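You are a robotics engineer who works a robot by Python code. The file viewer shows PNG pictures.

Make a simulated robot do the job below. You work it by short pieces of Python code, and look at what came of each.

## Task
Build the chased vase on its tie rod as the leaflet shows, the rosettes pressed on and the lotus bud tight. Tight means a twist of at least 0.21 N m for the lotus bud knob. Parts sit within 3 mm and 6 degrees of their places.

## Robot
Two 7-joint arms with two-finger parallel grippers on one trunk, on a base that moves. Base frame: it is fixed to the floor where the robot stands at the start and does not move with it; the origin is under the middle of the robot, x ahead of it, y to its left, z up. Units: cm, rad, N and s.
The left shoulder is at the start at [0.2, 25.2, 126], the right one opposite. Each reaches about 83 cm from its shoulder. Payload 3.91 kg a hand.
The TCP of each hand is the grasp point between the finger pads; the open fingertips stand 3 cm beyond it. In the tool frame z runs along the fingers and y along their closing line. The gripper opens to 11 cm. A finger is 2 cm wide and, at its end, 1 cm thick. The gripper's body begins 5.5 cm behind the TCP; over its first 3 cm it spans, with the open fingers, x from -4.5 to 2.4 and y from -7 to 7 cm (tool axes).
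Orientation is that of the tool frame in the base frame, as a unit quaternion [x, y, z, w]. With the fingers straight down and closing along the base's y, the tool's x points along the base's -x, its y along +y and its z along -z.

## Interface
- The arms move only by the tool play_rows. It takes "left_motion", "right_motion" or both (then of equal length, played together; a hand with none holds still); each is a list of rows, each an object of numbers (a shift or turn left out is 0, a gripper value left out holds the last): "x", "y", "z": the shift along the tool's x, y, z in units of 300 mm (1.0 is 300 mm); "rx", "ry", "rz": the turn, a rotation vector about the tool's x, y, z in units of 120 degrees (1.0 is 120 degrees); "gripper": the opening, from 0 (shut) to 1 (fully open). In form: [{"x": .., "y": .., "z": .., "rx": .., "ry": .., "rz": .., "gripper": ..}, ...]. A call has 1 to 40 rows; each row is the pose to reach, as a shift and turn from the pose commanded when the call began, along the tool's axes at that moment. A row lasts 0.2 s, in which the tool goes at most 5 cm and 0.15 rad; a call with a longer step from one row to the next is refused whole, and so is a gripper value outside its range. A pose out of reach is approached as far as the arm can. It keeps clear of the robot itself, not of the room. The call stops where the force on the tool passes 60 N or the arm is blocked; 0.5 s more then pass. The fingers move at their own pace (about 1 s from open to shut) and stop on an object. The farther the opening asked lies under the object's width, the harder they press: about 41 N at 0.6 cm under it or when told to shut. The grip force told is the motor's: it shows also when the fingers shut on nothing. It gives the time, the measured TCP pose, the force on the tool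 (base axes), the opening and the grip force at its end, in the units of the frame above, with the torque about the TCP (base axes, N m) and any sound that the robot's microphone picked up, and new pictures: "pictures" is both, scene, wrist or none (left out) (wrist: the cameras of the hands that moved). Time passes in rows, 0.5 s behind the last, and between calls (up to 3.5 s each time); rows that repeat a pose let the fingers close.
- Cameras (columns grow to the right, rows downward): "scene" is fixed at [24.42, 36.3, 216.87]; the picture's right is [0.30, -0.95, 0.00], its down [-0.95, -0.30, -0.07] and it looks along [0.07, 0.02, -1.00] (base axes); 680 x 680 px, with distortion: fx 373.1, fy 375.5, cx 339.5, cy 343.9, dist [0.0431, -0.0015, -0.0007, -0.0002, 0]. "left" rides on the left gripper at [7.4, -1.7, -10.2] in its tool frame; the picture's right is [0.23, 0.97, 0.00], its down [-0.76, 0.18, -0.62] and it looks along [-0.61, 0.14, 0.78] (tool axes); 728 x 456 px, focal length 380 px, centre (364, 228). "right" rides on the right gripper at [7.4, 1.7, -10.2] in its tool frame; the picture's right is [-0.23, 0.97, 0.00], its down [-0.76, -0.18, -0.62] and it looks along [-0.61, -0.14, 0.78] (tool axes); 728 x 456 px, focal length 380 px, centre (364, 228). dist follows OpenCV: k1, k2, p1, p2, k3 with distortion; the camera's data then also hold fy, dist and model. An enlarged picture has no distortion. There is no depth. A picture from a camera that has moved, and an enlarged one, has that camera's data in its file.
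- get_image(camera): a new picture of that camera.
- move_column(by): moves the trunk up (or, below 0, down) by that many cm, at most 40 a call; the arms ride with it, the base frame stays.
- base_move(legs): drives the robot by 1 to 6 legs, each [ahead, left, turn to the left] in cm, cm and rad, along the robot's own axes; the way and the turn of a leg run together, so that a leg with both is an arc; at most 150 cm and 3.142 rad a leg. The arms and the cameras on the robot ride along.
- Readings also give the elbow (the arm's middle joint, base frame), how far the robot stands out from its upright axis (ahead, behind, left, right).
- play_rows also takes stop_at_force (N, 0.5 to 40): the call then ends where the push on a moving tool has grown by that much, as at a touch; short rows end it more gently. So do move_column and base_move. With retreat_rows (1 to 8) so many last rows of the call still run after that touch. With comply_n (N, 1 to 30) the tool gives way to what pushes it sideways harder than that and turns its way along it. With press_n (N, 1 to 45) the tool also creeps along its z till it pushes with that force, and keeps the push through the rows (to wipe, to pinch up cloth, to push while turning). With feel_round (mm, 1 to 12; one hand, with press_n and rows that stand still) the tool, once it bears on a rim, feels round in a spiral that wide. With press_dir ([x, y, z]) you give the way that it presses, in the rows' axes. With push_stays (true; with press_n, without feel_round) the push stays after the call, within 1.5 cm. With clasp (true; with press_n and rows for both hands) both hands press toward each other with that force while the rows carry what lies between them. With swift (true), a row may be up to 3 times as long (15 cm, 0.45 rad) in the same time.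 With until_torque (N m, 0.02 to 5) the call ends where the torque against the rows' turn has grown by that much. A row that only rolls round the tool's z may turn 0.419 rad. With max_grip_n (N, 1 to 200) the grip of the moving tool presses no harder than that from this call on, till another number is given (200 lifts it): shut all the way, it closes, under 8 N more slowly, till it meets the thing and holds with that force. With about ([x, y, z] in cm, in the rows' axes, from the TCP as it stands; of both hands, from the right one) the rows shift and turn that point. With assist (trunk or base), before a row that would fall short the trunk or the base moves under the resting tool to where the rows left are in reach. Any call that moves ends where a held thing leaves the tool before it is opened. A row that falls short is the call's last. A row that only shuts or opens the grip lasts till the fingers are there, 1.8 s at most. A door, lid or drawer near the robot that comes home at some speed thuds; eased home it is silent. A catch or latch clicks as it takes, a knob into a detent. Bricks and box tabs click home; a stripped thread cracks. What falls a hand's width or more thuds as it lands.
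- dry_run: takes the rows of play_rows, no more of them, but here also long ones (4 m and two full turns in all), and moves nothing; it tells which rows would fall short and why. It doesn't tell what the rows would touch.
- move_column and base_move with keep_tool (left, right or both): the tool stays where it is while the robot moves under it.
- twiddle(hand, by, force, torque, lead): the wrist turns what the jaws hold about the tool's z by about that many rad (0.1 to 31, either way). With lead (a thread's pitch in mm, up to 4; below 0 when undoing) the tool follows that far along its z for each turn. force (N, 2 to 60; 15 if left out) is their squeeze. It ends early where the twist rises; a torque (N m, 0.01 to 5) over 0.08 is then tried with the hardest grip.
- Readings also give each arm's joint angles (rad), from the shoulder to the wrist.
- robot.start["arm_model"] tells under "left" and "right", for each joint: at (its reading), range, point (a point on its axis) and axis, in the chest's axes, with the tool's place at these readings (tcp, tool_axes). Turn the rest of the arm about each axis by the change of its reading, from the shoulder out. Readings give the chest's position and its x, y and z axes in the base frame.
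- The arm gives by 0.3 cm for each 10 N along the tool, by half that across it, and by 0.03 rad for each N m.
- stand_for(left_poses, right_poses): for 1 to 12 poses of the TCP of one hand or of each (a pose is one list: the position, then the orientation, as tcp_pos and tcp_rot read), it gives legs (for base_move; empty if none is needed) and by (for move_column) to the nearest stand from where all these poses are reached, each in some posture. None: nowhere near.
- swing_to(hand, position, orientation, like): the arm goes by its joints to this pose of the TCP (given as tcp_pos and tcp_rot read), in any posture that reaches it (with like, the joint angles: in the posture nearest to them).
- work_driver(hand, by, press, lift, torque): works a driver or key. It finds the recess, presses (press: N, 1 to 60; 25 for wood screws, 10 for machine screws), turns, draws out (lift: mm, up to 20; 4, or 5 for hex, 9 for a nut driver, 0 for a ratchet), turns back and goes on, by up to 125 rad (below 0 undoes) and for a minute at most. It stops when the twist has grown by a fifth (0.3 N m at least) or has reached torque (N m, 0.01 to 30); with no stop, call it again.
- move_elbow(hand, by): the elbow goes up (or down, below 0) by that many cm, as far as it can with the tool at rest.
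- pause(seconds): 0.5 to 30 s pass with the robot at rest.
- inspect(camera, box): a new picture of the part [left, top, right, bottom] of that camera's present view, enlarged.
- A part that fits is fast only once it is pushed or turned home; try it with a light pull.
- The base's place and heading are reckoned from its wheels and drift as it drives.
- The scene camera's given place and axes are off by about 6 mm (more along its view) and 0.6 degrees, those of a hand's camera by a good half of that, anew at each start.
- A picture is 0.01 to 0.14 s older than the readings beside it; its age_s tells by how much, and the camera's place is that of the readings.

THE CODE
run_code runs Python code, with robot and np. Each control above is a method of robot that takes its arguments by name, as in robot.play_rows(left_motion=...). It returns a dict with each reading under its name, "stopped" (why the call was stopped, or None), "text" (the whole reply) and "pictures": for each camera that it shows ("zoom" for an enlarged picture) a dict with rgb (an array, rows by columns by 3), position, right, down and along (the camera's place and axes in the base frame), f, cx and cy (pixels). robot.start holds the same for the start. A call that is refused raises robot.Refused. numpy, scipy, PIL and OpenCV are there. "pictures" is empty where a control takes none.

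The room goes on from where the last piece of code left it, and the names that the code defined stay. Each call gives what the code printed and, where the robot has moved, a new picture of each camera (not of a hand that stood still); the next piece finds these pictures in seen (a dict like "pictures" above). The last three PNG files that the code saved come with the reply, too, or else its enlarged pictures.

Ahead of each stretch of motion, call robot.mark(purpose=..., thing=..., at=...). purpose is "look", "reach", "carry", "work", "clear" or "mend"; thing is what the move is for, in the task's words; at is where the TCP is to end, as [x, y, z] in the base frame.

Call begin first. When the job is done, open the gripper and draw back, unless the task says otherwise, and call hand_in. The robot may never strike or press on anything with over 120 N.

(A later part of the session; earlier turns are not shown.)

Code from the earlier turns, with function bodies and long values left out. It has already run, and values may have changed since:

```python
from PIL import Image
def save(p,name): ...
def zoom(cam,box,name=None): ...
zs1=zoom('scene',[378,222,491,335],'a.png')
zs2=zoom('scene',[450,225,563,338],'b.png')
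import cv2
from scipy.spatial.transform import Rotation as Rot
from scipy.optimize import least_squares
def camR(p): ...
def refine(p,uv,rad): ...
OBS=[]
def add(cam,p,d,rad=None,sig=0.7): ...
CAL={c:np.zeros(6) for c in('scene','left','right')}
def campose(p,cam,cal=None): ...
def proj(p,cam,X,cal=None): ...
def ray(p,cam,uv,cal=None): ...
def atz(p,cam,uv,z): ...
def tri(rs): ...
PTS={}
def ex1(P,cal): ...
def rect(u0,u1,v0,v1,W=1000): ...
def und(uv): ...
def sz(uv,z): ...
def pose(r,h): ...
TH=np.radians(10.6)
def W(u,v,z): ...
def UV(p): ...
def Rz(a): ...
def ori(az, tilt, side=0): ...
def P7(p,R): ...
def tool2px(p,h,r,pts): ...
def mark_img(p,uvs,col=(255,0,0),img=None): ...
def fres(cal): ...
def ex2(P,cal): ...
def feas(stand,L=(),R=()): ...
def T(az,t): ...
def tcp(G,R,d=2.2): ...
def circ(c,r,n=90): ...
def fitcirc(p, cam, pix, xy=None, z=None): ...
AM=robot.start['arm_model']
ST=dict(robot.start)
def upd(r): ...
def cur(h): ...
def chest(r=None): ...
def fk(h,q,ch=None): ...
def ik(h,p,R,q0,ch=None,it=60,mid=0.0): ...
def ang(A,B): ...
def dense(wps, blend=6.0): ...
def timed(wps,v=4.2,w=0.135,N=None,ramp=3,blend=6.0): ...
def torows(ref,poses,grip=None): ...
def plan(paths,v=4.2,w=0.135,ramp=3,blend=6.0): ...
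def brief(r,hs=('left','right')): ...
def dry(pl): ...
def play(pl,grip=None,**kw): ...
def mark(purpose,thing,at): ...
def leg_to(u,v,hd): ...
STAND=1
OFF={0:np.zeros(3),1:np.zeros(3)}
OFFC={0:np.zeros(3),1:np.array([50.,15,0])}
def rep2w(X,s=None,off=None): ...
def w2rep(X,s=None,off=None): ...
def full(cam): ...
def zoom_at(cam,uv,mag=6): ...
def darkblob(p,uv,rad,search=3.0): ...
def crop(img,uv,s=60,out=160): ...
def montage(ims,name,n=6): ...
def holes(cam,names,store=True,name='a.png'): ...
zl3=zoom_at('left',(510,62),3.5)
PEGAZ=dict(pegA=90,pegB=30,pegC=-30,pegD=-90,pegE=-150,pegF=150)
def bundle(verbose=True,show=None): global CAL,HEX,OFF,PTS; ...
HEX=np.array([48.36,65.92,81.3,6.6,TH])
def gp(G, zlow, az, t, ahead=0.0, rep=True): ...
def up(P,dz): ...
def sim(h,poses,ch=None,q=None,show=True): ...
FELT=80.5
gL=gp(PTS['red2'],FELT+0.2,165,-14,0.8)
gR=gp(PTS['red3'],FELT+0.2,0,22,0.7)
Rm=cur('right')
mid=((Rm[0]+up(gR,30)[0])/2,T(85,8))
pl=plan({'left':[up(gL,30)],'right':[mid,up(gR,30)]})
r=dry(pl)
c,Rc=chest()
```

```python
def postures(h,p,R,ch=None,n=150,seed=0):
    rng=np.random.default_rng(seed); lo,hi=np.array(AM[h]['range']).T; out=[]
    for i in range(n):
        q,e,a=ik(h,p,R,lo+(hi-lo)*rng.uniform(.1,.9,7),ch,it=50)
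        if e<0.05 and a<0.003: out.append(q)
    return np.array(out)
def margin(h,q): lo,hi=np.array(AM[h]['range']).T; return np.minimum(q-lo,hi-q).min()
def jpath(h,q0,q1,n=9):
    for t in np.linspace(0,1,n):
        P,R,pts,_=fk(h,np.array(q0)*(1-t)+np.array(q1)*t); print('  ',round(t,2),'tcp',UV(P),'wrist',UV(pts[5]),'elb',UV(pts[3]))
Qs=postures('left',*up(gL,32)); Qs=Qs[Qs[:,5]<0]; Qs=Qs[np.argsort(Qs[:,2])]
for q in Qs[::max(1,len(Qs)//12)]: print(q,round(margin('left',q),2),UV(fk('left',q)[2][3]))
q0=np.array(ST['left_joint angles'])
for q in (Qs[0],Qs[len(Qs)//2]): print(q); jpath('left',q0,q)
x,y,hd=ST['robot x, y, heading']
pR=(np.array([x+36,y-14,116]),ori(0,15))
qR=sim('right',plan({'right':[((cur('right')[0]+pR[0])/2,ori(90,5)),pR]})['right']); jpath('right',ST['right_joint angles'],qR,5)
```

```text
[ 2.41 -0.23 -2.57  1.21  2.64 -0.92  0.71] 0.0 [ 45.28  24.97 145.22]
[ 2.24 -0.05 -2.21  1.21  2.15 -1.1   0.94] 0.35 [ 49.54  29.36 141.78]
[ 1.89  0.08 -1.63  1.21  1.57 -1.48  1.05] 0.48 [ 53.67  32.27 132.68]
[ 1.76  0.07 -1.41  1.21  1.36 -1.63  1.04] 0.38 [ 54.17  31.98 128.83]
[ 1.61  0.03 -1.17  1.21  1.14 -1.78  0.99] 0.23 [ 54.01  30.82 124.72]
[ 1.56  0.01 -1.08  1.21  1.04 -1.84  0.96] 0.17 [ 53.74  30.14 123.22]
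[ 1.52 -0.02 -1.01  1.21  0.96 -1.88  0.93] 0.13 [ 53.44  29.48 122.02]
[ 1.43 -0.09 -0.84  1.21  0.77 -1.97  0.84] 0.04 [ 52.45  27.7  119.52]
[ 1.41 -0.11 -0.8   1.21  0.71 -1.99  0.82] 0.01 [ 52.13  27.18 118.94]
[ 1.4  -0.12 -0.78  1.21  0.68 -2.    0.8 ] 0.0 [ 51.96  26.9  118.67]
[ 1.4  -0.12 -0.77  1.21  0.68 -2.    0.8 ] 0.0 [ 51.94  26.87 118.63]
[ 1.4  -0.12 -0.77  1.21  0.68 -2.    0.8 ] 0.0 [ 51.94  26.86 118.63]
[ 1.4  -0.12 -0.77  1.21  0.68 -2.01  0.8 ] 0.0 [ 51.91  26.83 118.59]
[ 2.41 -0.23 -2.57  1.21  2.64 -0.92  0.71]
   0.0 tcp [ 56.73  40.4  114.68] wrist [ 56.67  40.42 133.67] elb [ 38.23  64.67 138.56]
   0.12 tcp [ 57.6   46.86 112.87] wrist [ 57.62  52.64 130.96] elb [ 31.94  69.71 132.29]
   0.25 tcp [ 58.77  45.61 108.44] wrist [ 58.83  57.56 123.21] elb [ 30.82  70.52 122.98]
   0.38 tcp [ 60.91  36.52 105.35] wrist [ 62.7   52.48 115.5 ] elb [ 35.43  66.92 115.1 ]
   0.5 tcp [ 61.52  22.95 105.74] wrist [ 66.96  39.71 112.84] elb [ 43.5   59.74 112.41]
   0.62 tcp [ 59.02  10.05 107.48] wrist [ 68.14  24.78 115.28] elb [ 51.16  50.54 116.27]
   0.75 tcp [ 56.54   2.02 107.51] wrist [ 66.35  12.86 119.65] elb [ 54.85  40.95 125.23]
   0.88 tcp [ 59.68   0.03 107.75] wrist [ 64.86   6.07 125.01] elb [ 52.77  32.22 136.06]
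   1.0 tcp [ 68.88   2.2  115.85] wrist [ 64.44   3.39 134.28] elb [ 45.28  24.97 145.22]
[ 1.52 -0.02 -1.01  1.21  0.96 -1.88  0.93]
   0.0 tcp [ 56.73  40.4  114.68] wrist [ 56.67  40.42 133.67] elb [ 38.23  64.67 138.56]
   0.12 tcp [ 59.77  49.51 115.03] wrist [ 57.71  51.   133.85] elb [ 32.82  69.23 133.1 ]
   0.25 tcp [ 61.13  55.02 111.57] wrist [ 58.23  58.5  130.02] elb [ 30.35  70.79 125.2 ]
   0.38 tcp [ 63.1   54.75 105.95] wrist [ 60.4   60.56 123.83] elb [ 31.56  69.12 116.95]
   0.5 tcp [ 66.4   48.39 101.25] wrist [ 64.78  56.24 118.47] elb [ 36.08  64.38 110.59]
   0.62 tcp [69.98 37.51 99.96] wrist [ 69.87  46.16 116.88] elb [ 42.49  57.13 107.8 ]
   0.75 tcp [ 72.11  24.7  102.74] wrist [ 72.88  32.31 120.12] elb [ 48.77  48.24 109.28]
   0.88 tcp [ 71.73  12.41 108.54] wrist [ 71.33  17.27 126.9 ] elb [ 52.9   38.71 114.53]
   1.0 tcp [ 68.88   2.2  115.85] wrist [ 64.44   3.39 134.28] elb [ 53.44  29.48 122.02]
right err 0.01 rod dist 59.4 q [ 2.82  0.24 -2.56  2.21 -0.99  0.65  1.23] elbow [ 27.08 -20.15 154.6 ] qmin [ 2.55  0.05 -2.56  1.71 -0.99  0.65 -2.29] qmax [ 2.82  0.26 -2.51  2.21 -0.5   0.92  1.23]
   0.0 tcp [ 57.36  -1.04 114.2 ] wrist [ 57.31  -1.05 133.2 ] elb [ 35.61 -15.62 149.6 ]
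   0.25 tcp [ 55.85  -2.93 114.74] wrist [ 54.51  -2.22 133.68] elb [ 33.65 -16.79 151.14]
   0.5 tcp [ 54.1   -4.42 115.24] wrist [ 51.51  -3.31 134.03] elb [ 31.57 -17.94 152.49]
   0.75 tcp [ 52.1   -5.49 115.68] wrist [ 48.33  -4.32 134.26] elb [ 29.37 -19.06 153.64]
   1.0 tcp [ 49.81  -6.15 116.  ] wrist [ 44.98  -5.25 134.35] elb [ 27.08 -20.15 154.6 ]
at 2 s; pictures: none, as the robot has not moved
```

```python
def grip_pts(h,w=11.0):
    s=1 if h=='right' else -1; P=[]
    for sy in(-1,1):
        for z,th in((3,.85),(1,1.0),(-1,1.6),(-3,1.8),(-5.5,1.8)):
            for x in(-1,1):
                for y in(0,th): P.append((x,sy*(w/2+y),z))
    for x in(-2.4,2.4):
        for y in np.linspace(-5.8,5.8,7):
            for z in(-5.5,-8.5): P.append((x,y,z))
    for y in(-2.2,0,2.2):
        for z in(-5.5,-8.5): P.append((-4.5,y,z))
    for x,z in((8.3,-9.4),(9.8,-11.3),(6.5,-10.9),(8,-12.8)):
        for y in(-1.25,1.25): P.append((x*.974-y*.225*s,s*x*.225+y*.974,z))
    return np.array(P,float)
def roddist(X,top=117.5):
    rod=w2rep([HEX[0],HEX[1],0]); X=np.atleast_2d(X)
    return np.sqrt(((X[:,:2]-rod[:2])**2).sum(1)+np.maximum(X[:,2]-top,0)**2).min()
def armclear(h,q,ch=None):
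    P,R,pts,_=fk(h,q,ch); t=np.linspace(0,1,10)[:,None]
    return min(roddist(P+grip_pts(h)@R.T),roddist(pts[3]+t*(pts[5]-pts[3]))-8,roddist(pts[1]+t*(pts[3]-pts[1]))-8,roddist(pts[5]+t*(P-R[:,2]*9-pts[5]))-6)
def swingscore(h,q0,q1):
    Ps=[];cl=1e9
    for t in np.linspace(0,1,15):
        q=q0*(1-t)+q1*t; Ps.append(fk(h,q)[0]); cl=min(cl,armclear(h,q))
    Ps=np.array(Ps); a,b=Ps[0],Ps[-1]; s=np.clip((Ps-a)@(b-a)/((b-a)@(b-a)),0,1)
    return cl,np.linalg.norm(Ps-a-s[:,None]*(b-a),axis=1).max(),min(a[2],b[2])-Ps[:,2].min(),np.linalg.norm(np.diff(Ps,axis=0),axis=1).sum()
print('now',armclear('left',q0))
res=[]
for u in(42,48,56,64):
  for v in(12,22,32):
    for z in(110,118,126):
      for like in([2.6,.5,-2.5,2,2.2,-1.1,.8],[2.0,.5,-1.8,2,1.6,-1.4,.9],[1.4,.5,-1.2,2,1.2,-1.8,.9]):
        q,e,a=ik('left',W(u,v,z),T(165,-10),like)
        if e<.05 and margin('left',q)>0.03: res.append((*swingscore('left',q0,q),u,v,z,q))
res.sort(key=lambda r:-r[0])
for r_ in [r_ for r_ in res if r_[1]<19 and r_[2]<4.5][:12]: print(np.round(r_[:4],1),r_[4:7],r_[7])
print()
for r_ in res[:6]: print(np.round(r_[:4],1),r_[4:7],r_[7])
```

```text
now 8.882366385912732
[ 6.2  5.7  0.  35.2] (42, 22, 126) [ 2.37  0.68 -1.49  2.36  2.13 -1.55  1.62]
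[ 5.8  6.7  0.  53. ] (42, 12, 126) [ 2.93  0.22 -2.06  2.14  2.5  -1.02  1.29]
[ 5.7  8.1  0.1 47.2] (48, 22, 118) [ 2.85  0.42 -2.38  2.36  2.17 -0.84  1.25]
[ 5.5  7.6  0.  27. ] (48, 32, 126) [ 2.37  1.05 -1.6   2.35  2.05 -1.67  1.24]
[ 5.4  6.7  0.  30.8] (48, 32, 126) [ 2.93  0.94 -2.23  2.35  2.17 -1.38  1.07]
[ 5.4 12.9  0.8 59. ] (48, 22, 110) [ 2.73  0.25 -2.53  2.42  1.88 -0.57  1.5 ]
[ 5.4  6.   1.2 33.2] (48, 22, 118) [ 2.18  0.71 -1.67  2.36  1.82 -1.46  1.54]
[ 5.3  6.3  0.  34.6] (48, 22, 126) [ 2.31  0.71 -1.57  2.23  2.02 -1.58  1.45]
[ 5.3  9.2  0.  60.2] (42, 12, 118) [ 2.83  0.12 -2.14  2.26  2.32 -0.79  1.46]
[ 5.1  4.7  0.  50.4] (48, 12, 126) [ 2.84  0.23 -2.15  2.01  2.44 -1.06  1.18]
[ 4.9  6.8  1.  35.7] (48, 22, 110) [ 2.03  0.69 -1.81  2.42  1.55 -1.37  1.64]
[ 4.6  7.3  0.  56.4] (48, 12, 118) [ 2.74  0.15 -2.23  2.13  2.27 -0.84  1.32]

[ 6.2  5.7  0.  35.2] (42, 22, 126) [ 2.37  0.68 -1.49  2.36  2.13 -1.55  1.62]
[ 5.8  6.7  0.  53. ] (42, 12, 126) [ 2.93  0.22 -2.06  2.14  2.5  -1.02  1.29]
[ 5.7  8.1  0.1 47.2] (48, 22, 118) [ 2.85  0.42 -2.38  2.36  2.17 -0.84  1.25]
[ 5.5  7.6  0.  27. ] (48, 32, 126) [ 2.37  1.05 -1.6   2.35  2.05 -1.67  1.24]
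[ 5.4  6.7  0.  30.8] (48, 32, 126) [ 2.93  0.94 -2.23  2.35  2.17 -1.38  1.07]
[ 5.4 12.9  0.8 59. ] (48, 22, 110) [ 2.73  0.25 -2.53  2.42  1.88 -0.57  1.5 ]
at 2 s; pictures: none, as the robot has not moved
```

```python
for s_ in[(47,28,116),(44,24,116),(50,24,116),(44,32,116)]:
    pl=plan({'left':[(W(*s_),T(175,-4))]}); qs=sim('left',pl['left']); res=[]
    for e_ in[(68.9,2.2,114),(62,8,114),(56,14,114)]:
      for like in([2.6,.2,-2.5,1.5,2.2,-1.0,.8],[2.2,.2,-2.1,1.5,2.0,-1.2,.9],[1.8,.2,-1.6,1.5,1.6,-1.5,.9]):
        q,e,a=ik('left',W(*e_),T(165,-14),like)
        if e<.05: print('  ',s_,e_,np.round(swingscore('left',qs,q),1),q)
```

```text
left err 0.01 rod dist 21.8 q [-0.48  2.38  0.88  2.44  2.   -1.14  1.45] elbow [ 41.29  56.56 146.12] qmin [-0.5   2.06  0.69  2.15  1.91 -1.37  0.85] qmax [-0.48  2.38  0.88  2.44  2.   -1.14  1.45]
   (47, 28, 116) (68.9, 2.2, 114) [-2.5 19.   5.3 74.1] [ 2.29 -0.11 -2.36  1.22  2.31 -0.99  0.88]
   (47, 28, 116) (68.9, 2.2, 114) [-3.  21.5  4.6 73.4] [ 2.14 -0.   -2.09  1.22  1.98 -1.16  1.01]
   (47, 28, 116) (68.9, 2.2, 114) [-3.7 25.5  6.5 79.4] [ 1.85  0.08 -1.61  1.22  1.52 -1.48  1.07]
   (47, 28, 116) (62, 8, 114) [ 3.  14.8  2.2 65.2] [ 2.5   0.01 -2.4   1.69  2.25 -0.81  1.07]
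   (47, 28, 116) (62, 8, 114) [ 2.7 16.9  1.  59.2] [ 2.29  0.18 -2.13  1.69  1.91 -1.05  1.24]
   (47, 28, 116) (62, 8, 114) [ 1.8 20.1  2.7 61.8] [ 1.88  0.31 -1.61  1.69  1.52 -1.5   1.31]
   (47, 28, 116) (56, 14, 114) [ 5.4 12.4  1.4 61.1] [ 2.67  0.11 -2.46  2.04  2.18 -0.67  1.21]
   (47, 28, 116) (56, 14, 114) [ 5.7 14.2  0.2 50.8] [ 2.42  0.34 -2.16  2.04  1.84 -1.    1.41]
   (47, 28, 116) (56, 14, 114) [ 3.4 16.9  1.  48.9] [ 1.9   0.49 -1.6   2.04  1.53 -1.52  1.47]
left err 0.01 rod dist 21.8 q [-0.5   2.54  0.97  2.46  2.05 -1.06  1.6 ] elbow [ 42.36  51.81 148.57] qmin [-0.5   2.06  0.69  2.16  1.91 -1.37  0.85] qmax [-0.49  2.54  0.97  2.46  2.05 -1.06  1.6 ]
   (44, 24, 116) (68.9, 2.2, 114) [-2.5 25.4  4.7 80.8] [ 2.29 -0.11 -2.36  1.22  2.31 -0.99  0.88]
   (44, 24, 116) (68.9, 2.2, 114) [-2.6 27.6  3.6 80.8] [ 2.14 -0.   -2.09  1.22  1.98 -1.16  1.01]
   (44, 24, 116) (68.9, 2.2, 114) [-2.8 31.6  5.3 87.7] [ 1.85  0.08 -1.61  1.22  1.52 -1.48  1.07]
   (44, 24, 116) (62, 8, 114) [ 3.3 20.5  1.9 71. ] [ 2.5   0.01 -2.4   1.69  2.25 -0.81  1.07]
   (44, 24, 116) (62, 8, 114) [ 3.1 22.9  0.7 65.5] [ 2.29  0.18 -2.13  1.69  1.91 -1.05  1.24]
   (44, 24, 116) (62, 8, 114) [ 2.1 26.   1.5 68.8] [ 1.88  0.31 -1.61  1.69  1.52 -1.5   1.31]
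   (44, 24, 116) (56, 14, 114) [ 6.2 17.6  1.1 66.1] [ 2.67  0.11 -2.46  2.04  2.18 -0.67  1.21]
   (44, 24, 116) (56, 14, 114) [ 6.4 19.6  0.  56.4] [ 2.42  0.34 -2.16  2.04  1.84 -1.    1.41]
   (44, 24, 116) (56, 14, 114) [ 3.6 22.1  0.  55.1] [ 1.9   0.49 -1.6   2.04  1.53 -1.52  1.47]
left err 0.01 rod dist 21.8 q [-0.57  2.52  0.92  2.29  2.03 -1.11  1.44] elbow [ 43.78  52.12 146.97] qmin [-0.57  2.06  0.69  2.15  1.91 -1.37  0.85] qmax [-0.5   2.52  0.92  2.29  2.03 -1.11  1.44]
   (50, 24, 116) (68.9, 2.2, 114) [-5.4 25.7  5.3 85.3] [ 2.29 -0.11 -2.36  1.22  2.31 -0.99  0.88]
   (50, 24, 116) (68.9, 2.2, 114) [-4.5 28.1  6.  85.7] [ 2.14 -0.   -2.09  1.22  1.98 -1.16  1.01]
   (50, 24, 116) (68.9, 2.2, 114) [-4.8 31.4  7.8 92.5] [ 1.85  0.08 -1.61  1.22  1.52 -1.48  1.07]
   (50, 24, 116) (62, 8, 114) [ 1.3 21.5  2.  74.8] [ 2.5   0.01 -2.4   1.69  2.25 -0.81  1.07]
   (50, 24, 116) (62, 8, 114) [ 1.3 23.5  1.  69.6] [ 2.29  0.18 -2.13  1.69  1.91 -1.05  1.24]
   (50, 24, 116) (62, 8, 114) [ 0.7 26.3  3.6 73.5] [ 1.88  0.31 -1.61  1.69  1.52 -1.5   1.31]
   (50, 24, 116) (56, 14, 114) [ 5.4 18.8  1.2 70.3] [ 2.67  0.11 -2.46  2.04  2.18 -0.67  1.21]
   (50, 24, 116) (56, 14, 114) [ 5.7 20.7  0.  60.7] [ 2.42  0.34 -2.16  2.04  1.84 -1.    1.41]
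   (50, 24, 116) (56, 14, 114) [ 3.4 23.2  1.5 60. ] [ 1.9   0.49 -1.6   2.04  1.53 -1.52  1.47]
left err 1.56 rod dist 21.8 q [-0.64  2.14  1.1   2.51  1.96 -1.39  1.47] elbow [ 41.02  62.01 139.75] qmin [-0.64  2.05  0.69  2.16  1.9  -1.39  0.85] qmax [-0.4   2.17  1.1   2.51  1.98 -1.26  1.47]
   (44, 32, 116) (68.9, 2.2, 114) [-1.4 13.9  5.6 70. ] [ 2.29 -0.11 -2.36  1.22  2.31 -0.99  0.88]
   (44, 32, 116) (68.9, 2.2, 114) [-2.  16.7  4.3 67.6] [ 2.14 -0.   -2.09  1.22  1.98 -1.16  1.01]
   (44, 32, 116) (68.9, 2.2, 114) [-2.8 21.3  6.7 71.9] [ 1.85  0.08 -1.61  1.22  1.52 -1.48  1.07]
   (44, 32, 116) (62, 8, 114) [ 2.5 12.6  2.6 62.7] [ 2.5   0.01 -2.4   1.69  2.25 -0.81  1.07]
   (44, 32, 116) (62, 8, 114) [ 2.3 12.1  1.3 55. ] [ 2.29  0.18 -2.13  1.69  1.91 -1.05  1.24]
   (44, 32, 116) (62, 8, 114) [ 2.1 16.   2.8 55.3] [ 1.88  0.31 -1.61  1.69  1.52 -1.5   1.31]
   (44, 32, 116) (56, 14, 114) [ 3.8 14.9  1.9 58.8] [ 2.67  0.11 -2.46  2.04  2.18 -0.67  1.21]
   (44, 32, 116) (56, 14, 114) [ 4.5  9.3  0.4 46.8] [ 2.42  0.34 -2.16  2.04  1.84 -1.    1.41]
   (44, 32, 116) (56, 14, 114) [ 2.9 12.5  1.1 43.1] [ 1.9   0.49 -1.6   2.04  1.53 -1.52  1.47]
at 2 s; pictures: none, as the robot has not moved
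```

```python
def swing(h,p,R,q):
    r=upd(robot.swing_to(hand=h,position=[float(a) for a in p],orientation=[float(a) for a in Rot.from_matrix(R).as_quat()],like=[float(a) for a in q])); brief(r,(h,)); return r
qR,e,a=ik('right',*pR,[2.78,0.26,-2.48,2.21,-1.05,0.7,1.25]); print(qR,UV(fk('right',qR)[2][3]))
qL,e,a=ik('left',W(47,22,120),T(165,-10),[2.35,0.65,-1.75,2.35,1.95,-1.4,1.5]); print(qL,swingscore('left',q0,qL))
assert swingscore('left',q0,qL)[0]>5
mark('clear','room for the left hand over the tray',pR[0]); swing('right',*pR,qR)
mark('reach','red rosette',W(47,22,120)); swing('left',W(47,22,120),T(165,-10),qL)
pl=plan({'left':[up(gL,30)]}); dry(pl); sim('left',pl['left'])
```

```text
[ 2.79  0.28 -2.52  2.21 -1.05  0.7   1.27] [ 27.53 -21.59 153.86]
[ 2.35  0.7  -1.76  2.36  1.92 -1.39  1.52] (np.float64(5.4989382367255155), np.float64(5.577694257292591), np.float64(0.0), np.float64(33.71001523341112))
t 7.6 stopped: None
  right uvz [ 49.84  -6.06 115.92] F [-0.9, 0.4, -0.5] M [0.02, 0.0, 0.04] w 11.01 g 0.0 elbow [ 27.54 -22.25 153.6 ] q [2.791, 0.3, -2.512, 2.215, -1.058, 0.716, 1.276]
t 14.8 stopped: None
  left uvz [ 46.91  22.01 120.01] F [-0.5, 0.2, 0.1] M [0.02, -0.02, -0.01] w 11.02 g 0.1 elbow [ 47.48  53.51 141.27] q [2.288, 0.702, -1.707, 2.358, 1.902, -1.429, 1.536]
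every row is in reach
left err 0.01 rod dist 26.2 q [ 1.97  0.06 -1.82  1.22  1.7  -1.34  1.06] elbow [ 53.11  32.   134.68] qmin [ 1.97  0.06 -1.82  1.22  1.7  -1.42  1.06] qmax [ 2.28  0.69 -1.71  2.35  1.89 -1.34  1.54]
at 15 s; pictures: scene, right, left
```

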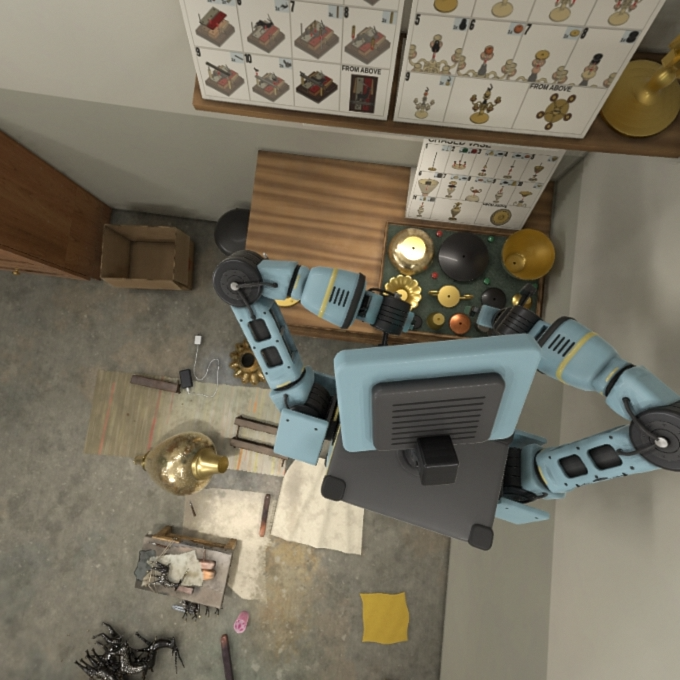

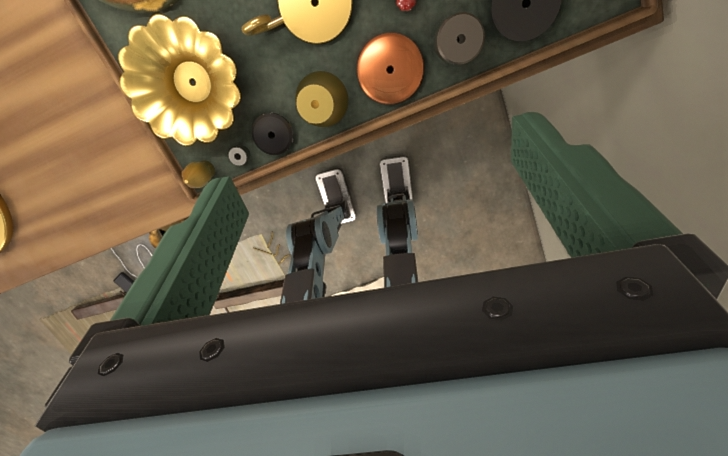

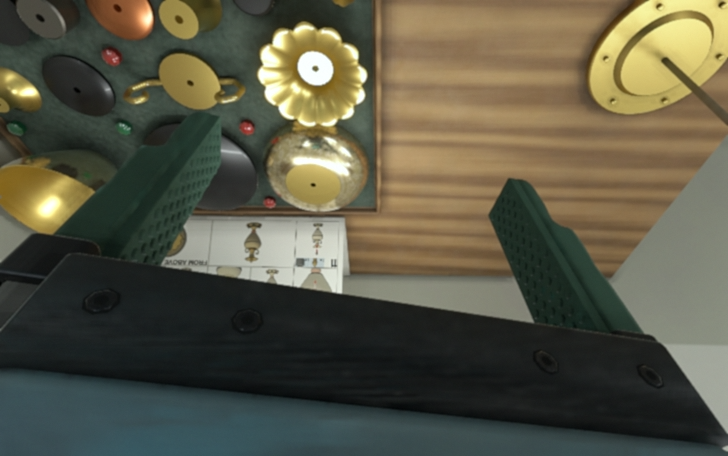

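```python
holes('right',['lip','spacer','small','neck','copper','weight'],name='a.png')
holes('left',['weight','neck','bdome','handles','lip','dome'],name='b.png')
zl4=zoom_at('left',(664,58),4); 
pp={k:proj(zl4,'left',w2rep(PTS[k])) for k in list(PEGAZ)+['rodbase']}; print(pp)
zcup=zoom('left',[0,60,280,250]); 
Image.fromarray(np.hstack([mark_img(zl4,list(pp.values())),zcup['rgb']])).save('c.png')
bundle(show=['dome','handles','red2','red3','lip'])
gL=gp(PTS['red2'],FELT+0.2,165,-14,0.8)
pl=plan({'left':[up(gL,31)]}); mark('reach','red rosette',gL[0]); r=play(pl,{'left':3.4})
```

```text
{'pegA': array([701.02, 219.03]), 'pegB': array([479.46, 395.23]), 'pegC': array([271.4 , 397.77]), 'pegD': array([244.34, 227.51]), 'pegE': array([460.41,  17.61]), 'pegF': array([713.33,  11.08]), 'rodbase': array([476.14, 227.24])}
scene [ 0.53 -0.12  1.52] [-0.18 -0.79  0.05] sd [0.3  0.33 0.14] [0.14 0.13 0.08]
left [-0.16  0.02  0.31] [ 0.11  0.26 -0.11] sd [0.03 0.03 0.04] [0.08 0.08 0.06]
right [-0.4   0.04 -0.12] [-0.06  0.5  -0.12] sd [0.03 0.03 0.04] [0.05 0.05 0.06]
off {0: ([0.0, 0.0], np.float64(0.0)), 1: ([-0.32, -0.14], np.float64(-0.03))} hex [59.57 56.09 81.31] 6.606 10.89
dome [76.62 11.6  85.28] [0.1  0.07 0.2 ]
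handles [61.83 -3.39 81.65] [0.07 0.05 0.19]
lip [60.33 13.57 81.12] [0.04 0.05 0.08]
red2 [69.    2.23 80.96] [0.22 0.14 0.41]
red3 [ 58.24 -12.35  81.4 ] [0.12 0.1  0.22]
rms 0.5 []
t 17.3 stopped: None
  left uvz [ 68.93   2.45 114.84] F [0.2, -0.8, 0.5] M [-0.04, 0.01, 0.03] w 3.41 g 0.1 elbow [ 53.26  32.28 135.05] q [1.99, 0.068, -1.81, 1.222, 1.719, -1.358, 1.058]
  > left joints allow a turn about the tool's z of: [4.014, -1.92]
at 17 s; pictures: scene, left, a.png, b.png, c.png
```

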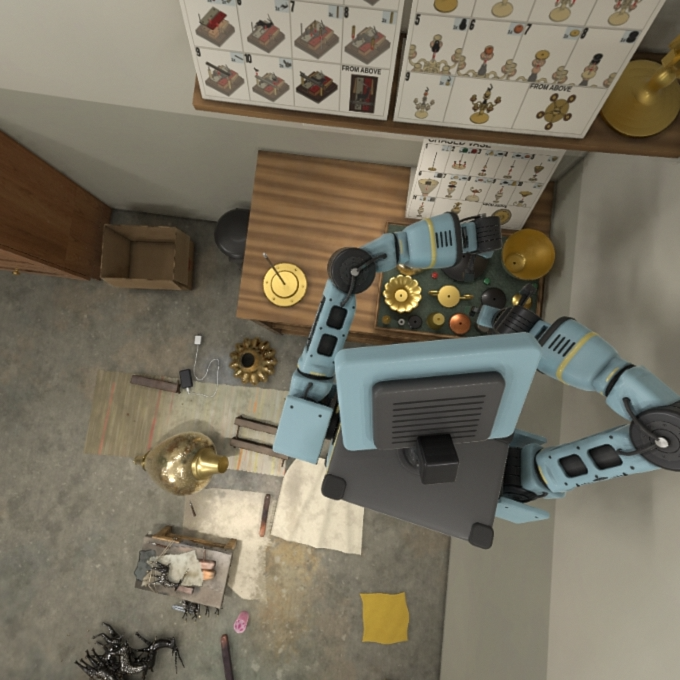

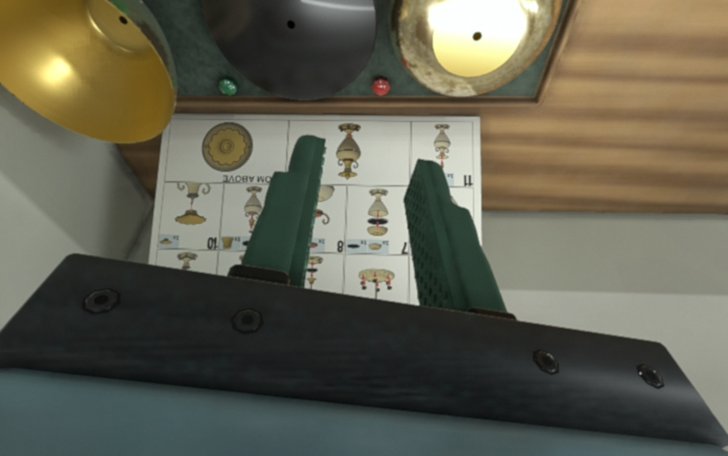

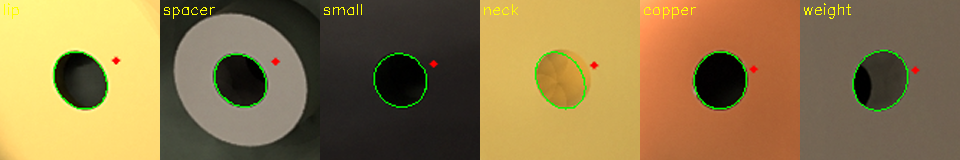

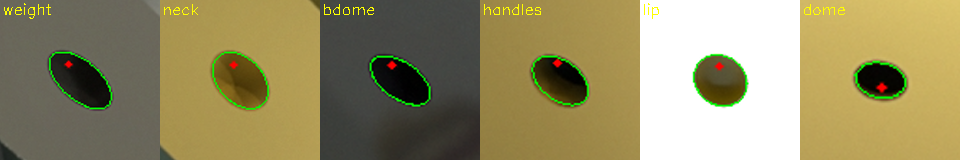

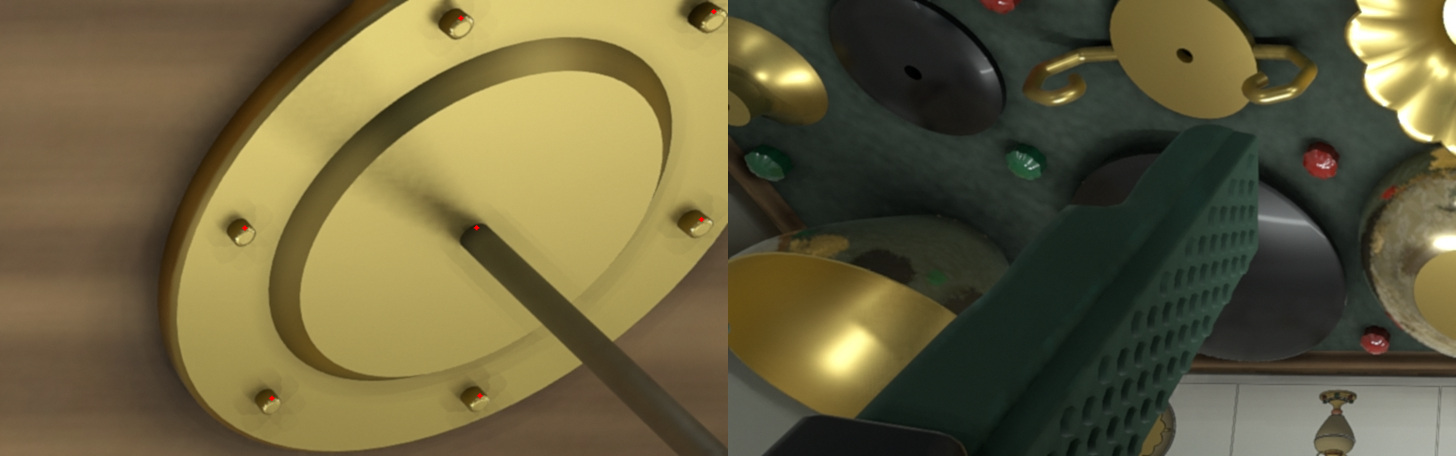

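```python
add('left',zl4,dict(pegA=(699,224),pegB=(479,400),pegC=(269.5,403),pegD=(243,233),pegE=(459,24),pegF=(712,17)),sig=2)
holes('left',['cup','big','dome'],name='a.png')
zz=zoom('left',[280,112,480,237]); zz2=zoom('left',[0,0,300,188]); zz2['stand']=1; zcupL=zz2
Image.fromarray(np.hstack([zz['rgb'][::-1,::-1],zz2['rgb']])).save('b.png')
bundle(show=['dome','cup','big','red2'])
mark('reach','red rosette',gL[0]); r=upd(robot.move_column(by=-22)); brief(r); print(ST['chest position'],ST['chest axes'],ST['robot x, y, heading'],ST['stands out'],ST['trunk travel left (down, up)'])
```

```text
scene [0.48 0.08 1.46] [-0.09 -0.78  0.06] sd [0.29 0.31 0.13] [0.13 0.12 0.06]
left [-0.15  0.02  0.29] [ 0.09  0.26 -0.07] sd [0.03 0.02 0.05] [0.06 0.05 0.05]
right [-0.4   0.04 -0.13] [-0.07  0.47 -0.09] sd [0.03 0.03 0.04] [0.05 0.05 0.05]
off {0: ([0.0, 0.0], np.float64(0.0)), 1: ([-0.31, -0.14], np.float64(-0.02))} hex [59.59 56.11 81.38] 6.611 10.87
big [76.57 -6.98 82.52] [0.08 0.05 0.14]
cup [ 76.14 -25.1   82.12] [0.15 0.15 0.3 ]
dome [76.79 11.54 85.05] [0.07 0.05 0.13]
red2 [69.04  2.21 80.91] [0.22 0.13 0.41]
rms 0.62 [('left', 1, 'big', [4.2, -0.8])]
t 20.7 stopped: the arm was blocked (no touch is felt); the commanded pose is now the measured one
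  left uvz [69.    2.47 98.96] F [-0.6, 0.5, 0.2] M [-0.02, -0.03, -0.01] w 3.41 g 0.1 elbow [ 61.22  33.14 110.35] q [2.061, 0.147, -1.332, 1.534, 1.316, -1.742, 1.257]
  right uvz [ 49.87  -4.71 100.43] F [-0.4, 0.5, 0.2] M [-0.02, -0.05, -0.02] w 11.01 g 0.1 elbow [ 37.48 -31.28 131.01] q [2.902, 0.562, -2.049, 2.41, -1.342, 1.124, 1.681]
  > the right forearm leant on something, up to 51 N
  > hardest press of base, trunk or arm so far: 51 N
  > stops so far: 1
  > stopped: the arm was blocked (no touch is felt); the commanded pose is now the measured one
  > the right hand was carried 1.4 cm aside
[19.22, 16.95, 111.5] [[0.8711, 0.0021, -0.4911], [-0.0026, 1.0, -0.0004], [0.4911, 0.0017, 0.8711]] [13.55, 16.81, 0.003] [56.4, 30.2, 33.8, 48.0] [-36.9, 14.5]
at 21 s; hardest press of base, trunk or arm so far: 51 N; pictures: scene, right, left, a.png, b.png
```

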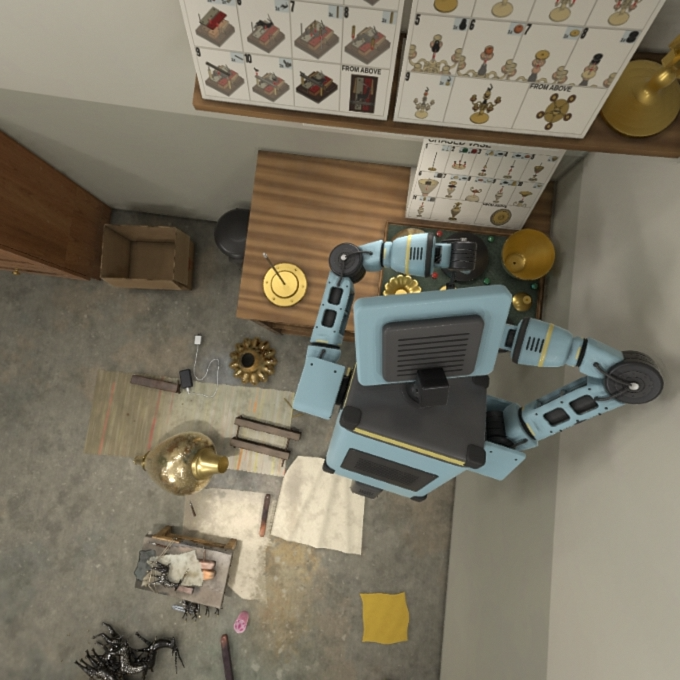

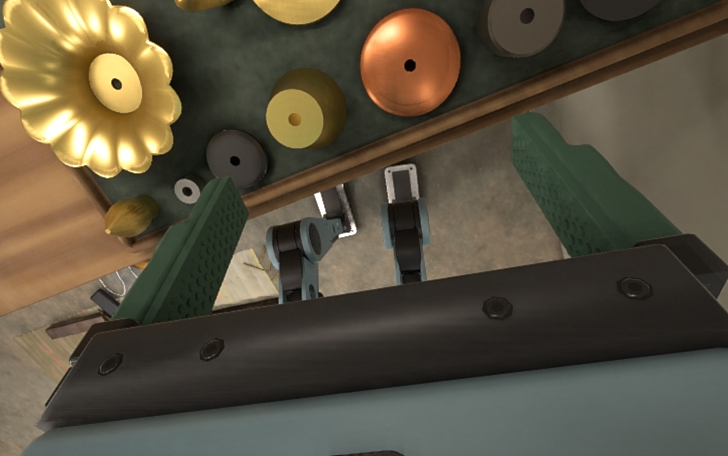

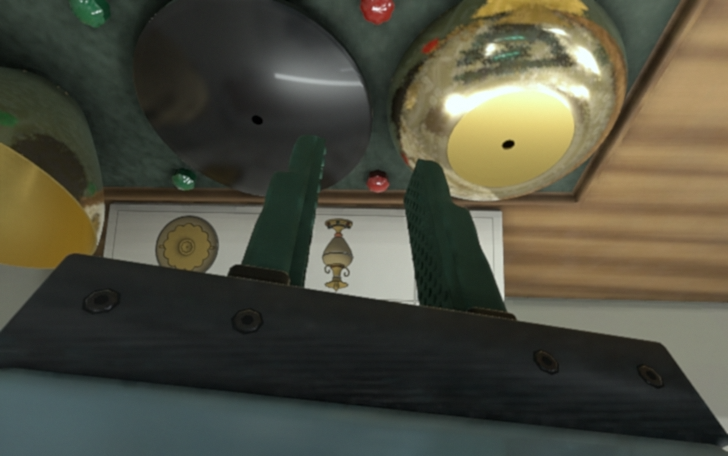

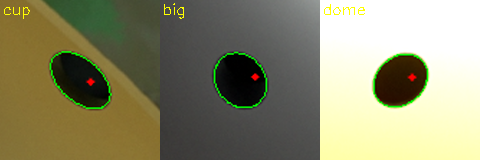

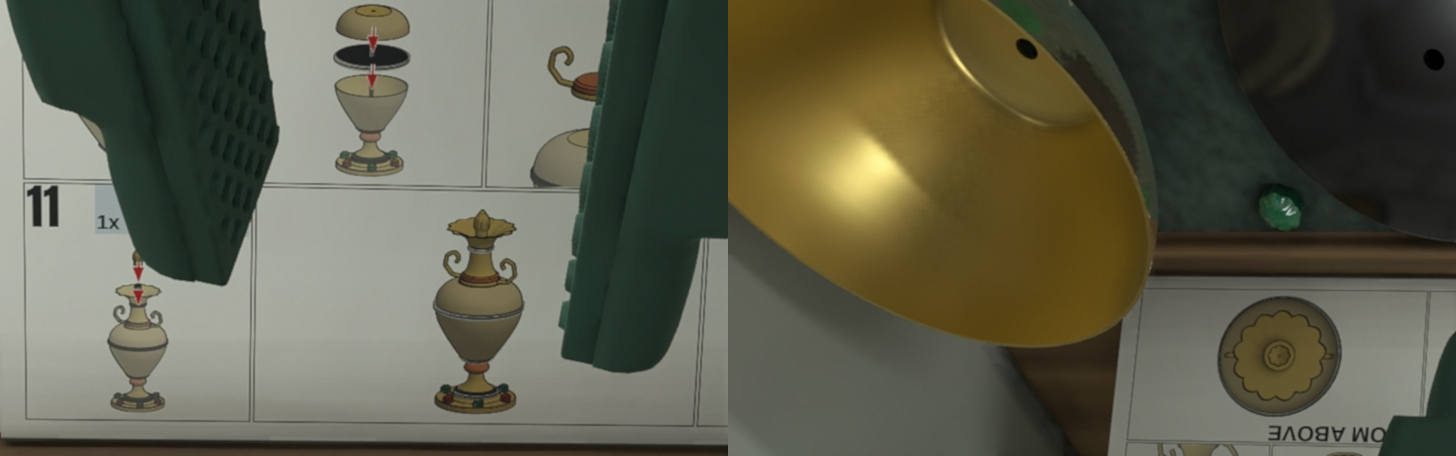

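```python
print(fk('right',ST['right_joint angles'])[0],cur('right')[0],'shoulders',UV(fk('right',ST['right_joint angles'])[2][1]),UV(fk('left',ST['left_joint angles'])[2][1]))
P,R=cur('right')
for d,az,t in[((0,4,0),-10.6,15),((0,0,0),-10.6,0),((2,0,0),-25,0),((0,0,-4),-10.6,0),((0,3,0),-10.6,-5),((4,-6,0),-10.6,0),((6,-12,0),-10.6,0),((0,0,6),-10.6,15)]:
    print(d,az,t,end=' '); sim('right',plan({'right':[(P+W(*d),T(az,t))]})['right'])
```

```text
[ 49.84   4.64 100.57] [ 49.89   4.54 100.43] shoulders [ 19.15 -11.97 110.53] [ 28.29  37.59 110.51]
(0, 4, 0) -10.6 15 right err 0.01 rod dist 58.0 q [ 2.89  0.42 -2.    2.37 -1.33  1.1   1.79] elbow [ 39.52 -26.96 132.37] qmin [ 2.89  0.42 -2.05  2.37 -1.35  1.1   1.7 ] qmax [ 2.9   0.55 -2.    2.41 -1.33  1.12  1.79]
(0, 0, 0) -10.6 0 right err 0.01 rod dist 61.8 q [ 2.81  0.58 -2.03  2.26 -1.09  1.21  1.45] elbow [ 38.63 -31.77 129.11] qmin [ 2.81  0.57 -2.05  2.26 -1.33  1.13  1.45] qmax [ 2.89  0.58 -2.03  2.4  -1.09  1.21  1.66]
(2, 0, 0) -25 0 right err 0.0 rod dist 61.4 q [ 2.81  0.55 -2.06  2.19 -1.08  1.2   1.65] elbow [ 39.15 -31.03 129.34] qmin [ 2.81  0.55 -2.06  2.19 -1.33  1.13  1.65] qmax [ 2.9   0.56 -2.05  2.4  -1.08  1.2   1.68]
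(0, 0, -4) -10.6 0 right err 0.0 rod dist 61.7 q [ 2.75  0.55 -2.09  2.29 -1.21  1.13  1.51] elbow [ 40.3  -31.4  127.61] qmin [ 2.75  0.55 -2.09  2.29 -1.34  1.12  1.51] qmax [ 2.89  0.56 -2.06  2.4  -1.21  1.13  1.67]
(0, 3, 0) -10.6 -5 right err 0.0 rod dist 58.9 q [ 2.76  0.49 -1.98  2.18 -1.    1.22  1.45] elbow [ 40.96 -29.42 128.88] qmin [ 2.76  0.49 -2.05  2.18 -1.33  1.13  1.45] qmax [ 2.89  0.56 -1.98  2.4  -1.    1.22  1.67]
(4, -6, 0) -10.6 0 right err 0.0 rod dist 62.3 q [ 2.8   0.7  -2.11  2.15 -1.13  1.28  1.23] elbow [ 36.62 -35.11 127.15] qmin [ 2.8   0.58 -2.11  2.15 -1.33  1.13  1.23] qmax [ 2.89  0.7  -2.06  2.4  -1.13  1.28  1.64]
(6, -12, 0) -10.6 0 right err 0.01 rod dist 62.3 q [ 2.81  0.82 -2.17  2.06 -1.16  1.33  1.05] elbow [ 34.18 -37.83 125.44] qmin [ 2.81  0.58 -2.17  2.06 -1.34  1.13  1.05] qmax [ 2.9   0.82 -2.06  2.4  -1.16  1.33  1.65]
(0, 0, 6) -10.6 15 right err 0.01 rod dist 61.9 q [ 2.97  0.61 -1.93  2.34 -1.18  1.26  1.57] elbow [ 34.9  -32.02 132.14] qmin [ 2.91  0.57 -2.05  2.34 -1.33  1.13  1.57] qmax [ 2.97  0.61 -1.93  2.41 -1.18  1.26  1.67]
at 21 s; hardest press of base, trunk or arm so far: 51 N; pictures: none, as the robot has not moved
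```

```python
P,R=cur('right'); pl=plan({'right':[(P+W(-1,3,0),R)]},v=2); mark('mend','right elbow off the wall',pl['right'][-1][0]); play(pl)
gL=gp(PTS['red2'],FELT+0.3,165,-14,0.8)
pl=plan({'left':[up(gL,4.5)]}); sim('left',pl['left']); d=dry(pl)
mark('reach','red rosette',gL[0]); r=play(pl)
f=full('left'); uv=proj(f,'left',w2rep(PTS['red2'])); z=zoom_at('left',uv,3); zr2a=z
save(z,'a.png')
```

```text
t 22.0 stopped: None
  right uvz [ 48.76  -1.76 100.54] F [0.5, -0.7, 0.2] M [0.03, 0.0, 0.01] w 11.01 g 0.1 elbow [ 40.54 -30.16 128.73] q [2.768, 0.51, -1.873, 2.41, -1.368, 1.239, 1.81]
  > right joints allow a turn about the tool's z of: [1.222, -4.887]
  > hardest press of base, trunk or arm so far: 51 N
  > stops so far: 1
left err 0.01 rod dist 21.7 q [ 1.9   0.17 -1.45  1.56  1.16 -1.59  1.29] elbow [ 61.08  34.26 104.88] qmin [ 1.9   0.15 -1.45  1.53  1.16 -1.73  1.25] qmax [ 2.05  0.17 -1.34  1.57  1.31 -1.59  1.29]
every row is in reach
t 23.7 stopped: None
  left uvz [68.75  2.41 88.52] F [0.4, -0.1, -0.6] M [0.0, 0.01, 0.0] w 3.41 g 0.1 elbow [ 61.13  34.22 104.92] q [1.901, 0.171, -1.452, 1.571, 1.152, -1.59, 1.292]
  > left joints allow a turn about the tool's z of: [4.363, -2.094]
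  > hardest press of base, trunk or arm so far: 51 N
  > stops so far: 1
at 24 s; hardest press of base, trunk or arm so far: 51 N; pictures: scene, right, left, a.png
```

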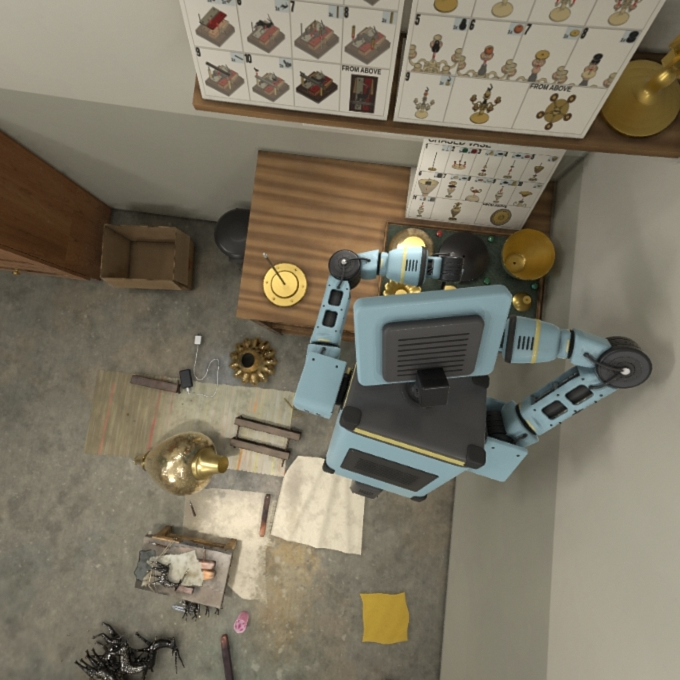

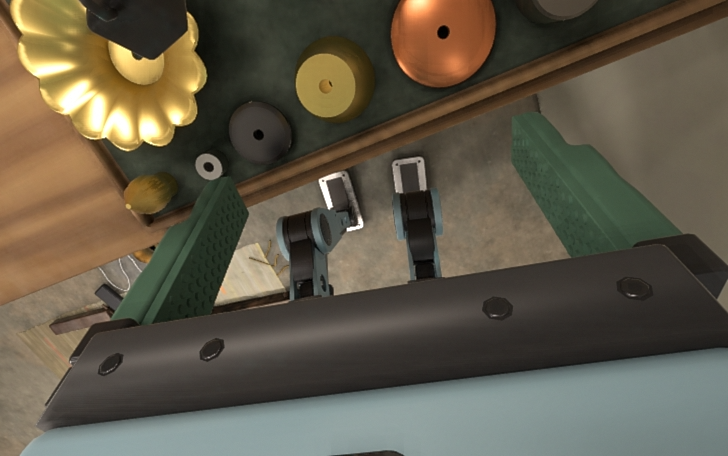

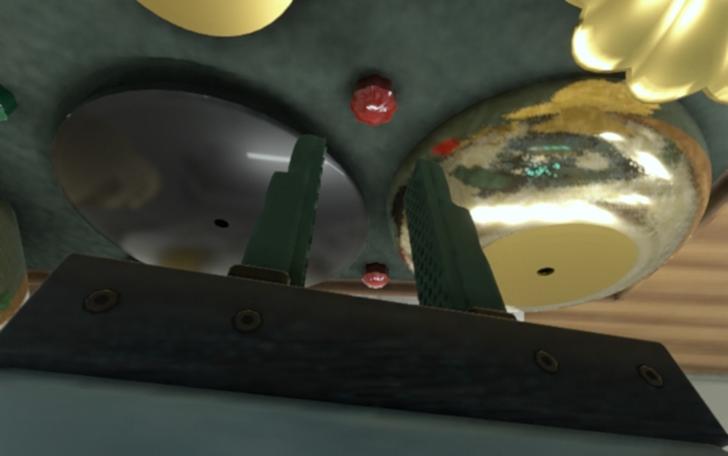

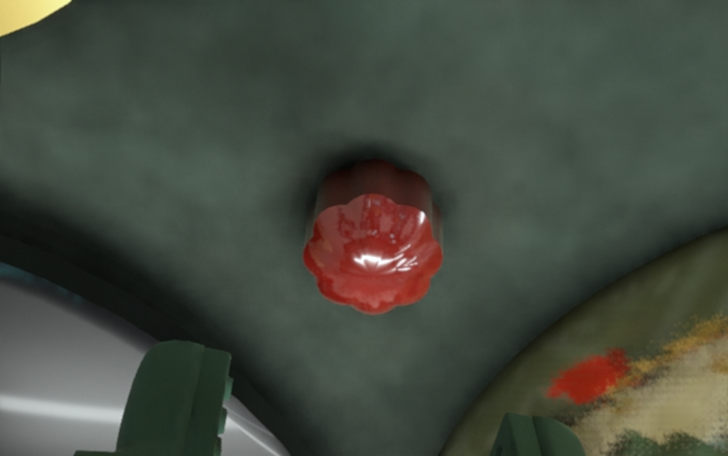

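```python
ring=[(374,194),(425,212),(443,255),(424,298),(376,315),(326,300),(304,257),(321,212)]
for zt in(81.3,81.6,81.9,82.2):
    x,e=fitcirc(zr2a,'left',ring,z=zt); 
    C,d=ray(zr2a,'left',(374,158)); tip=atz(zr2a,'left',ring[0],zt); s=((tip-C)[:2]@d[:2])/(d[:2]@d[:2])
    print(zt,'r',round(x[0],3),UV(rep2w([x[1],x[2],zt])),round(e,3),'bottom z',(C+d*s)[2].round(2),'scene',UV(atz(zs1,'scene',(342.5,319.5),zt)))
big=cv2.resize(zs1['rgb'][290:350,312:372],None,fx=10,fy=10,interpolation=cv2.INTER_CUBIC); Image.fromarray(big).save('a.png')
for n,p,pix in[('bdome',zs2,[(191,447),(266,375),(341,447),(266,522)]),('foot',zs2,[(379,461),(436,405),(436,518),(396,501)]),('neck',zs1,[(294,593),(345,645),(308,557),(310,630)]),('big',zs1,[(365,210),(515,355),(664,210),(515,63),(410,315),(620,315)])]:
    print(n,UV(PTS[n]),fitcirc(p,'scene',pix,xy=PTS[n][:2]))
zbig=zoom('left',[40,40,400,265],'b.png')
```

```text
81.3 r 1.087 [69.29  2.34 81.3 ] 0.016 bottom z 80.33 scene [68.98  2.3  81.3 ]
81.6 r 1.065 [69.09  2.35 81.6 ] 0.016 bottom z 80.65 scene [68.9   2.36 81.6 ]
81.9 r 1.044 [68.88  2.37 81.9 ] 0.016 bottom z 80.97 scene [68.81  2.43 81.9 ]
82.2 r 1.022 [68.67  2.38 82.2 ] 0.016 bottom z 81.28 scene [68.73  2.49 82.2 ]
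bdome [ 62.52 -19.36  81.88] (array([ 4.41, 81.23]), np.float64(0.05585385842481916))
foot [ 62.98 -29.62  84.19] (array([ 3.39, 80.71]), np.float64(0.03283351212011132))
neck [52.62  0.32 85.61] (array([ 3.13, 80.83]), np.float64(0.009716744401806476))
big [76.57 -6.98 82.52] (array([ 8.93, 82.24]), np.float64(0.08979064871438958))
at 24 s; hardest press of base, trunk or arm so far: 51 N; pictures: a.png, b.png
```

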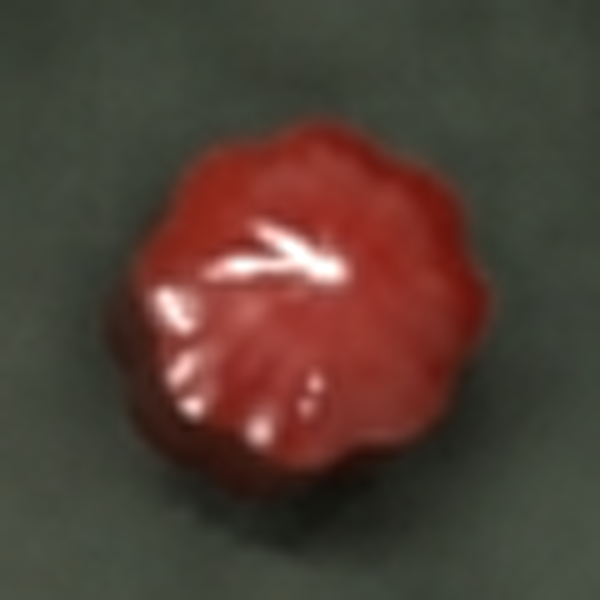

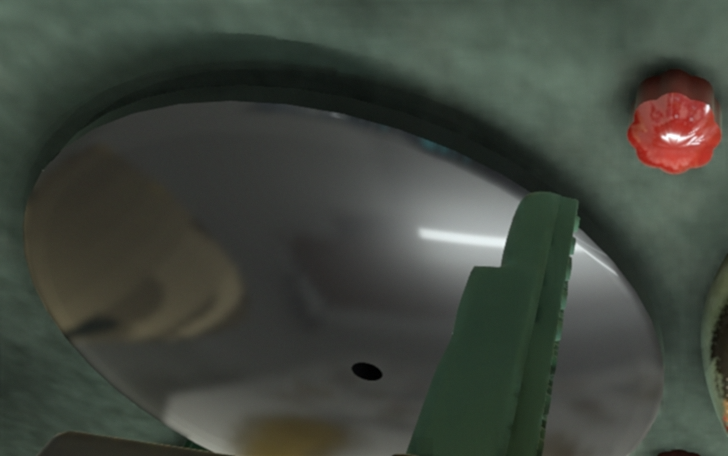

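```python
FELT=80.82
PTS['red2']=W(68.93,2.37,81.8)
gL=gp(PTS['red2'],FELT+0.25,165,-14,0.85)
pl=plan({'left':[gL]},v=1.8,ramp=2); N=len(pl['left']); pl['left']+=[gL,gL]
mark('reach','red rosette',gL[0]); r=play(pl,{'left':[3.4]*(N+1)+[0]},max_grip_n=200)
print(cur('left')[0]-gL[0],ang(cur('left')[1],gL[1]))
zh1=zoom_at('left',(368,165),4); save(zh1,'a.png'); rh1=dict(ST)
```

```text
t 26.0 stopped: None
  left uvz [68.74  2.77 84.22] F [-0.1, 0.6, 2.7] M [-0.03, 0.01, 0.01] w 1.95 g 40.8 elbow [ 60.86  34.95 102.1 ] q [1.829, 0.182, -1.489, 1.56, 1.082, -1.527, 1.29]
  > left joints allow a turn about the tool's z of: [4.363, -2.443]
  > hardest press of base, trunk or arm so far: 51 N
  > stops so far: 1
[ 0.04  0.16 -0.  ] 0.009399209798087744
at 26 s; hardest press of base, trunk or arm so far: 51 N; pictures: scene, left, a.png
```

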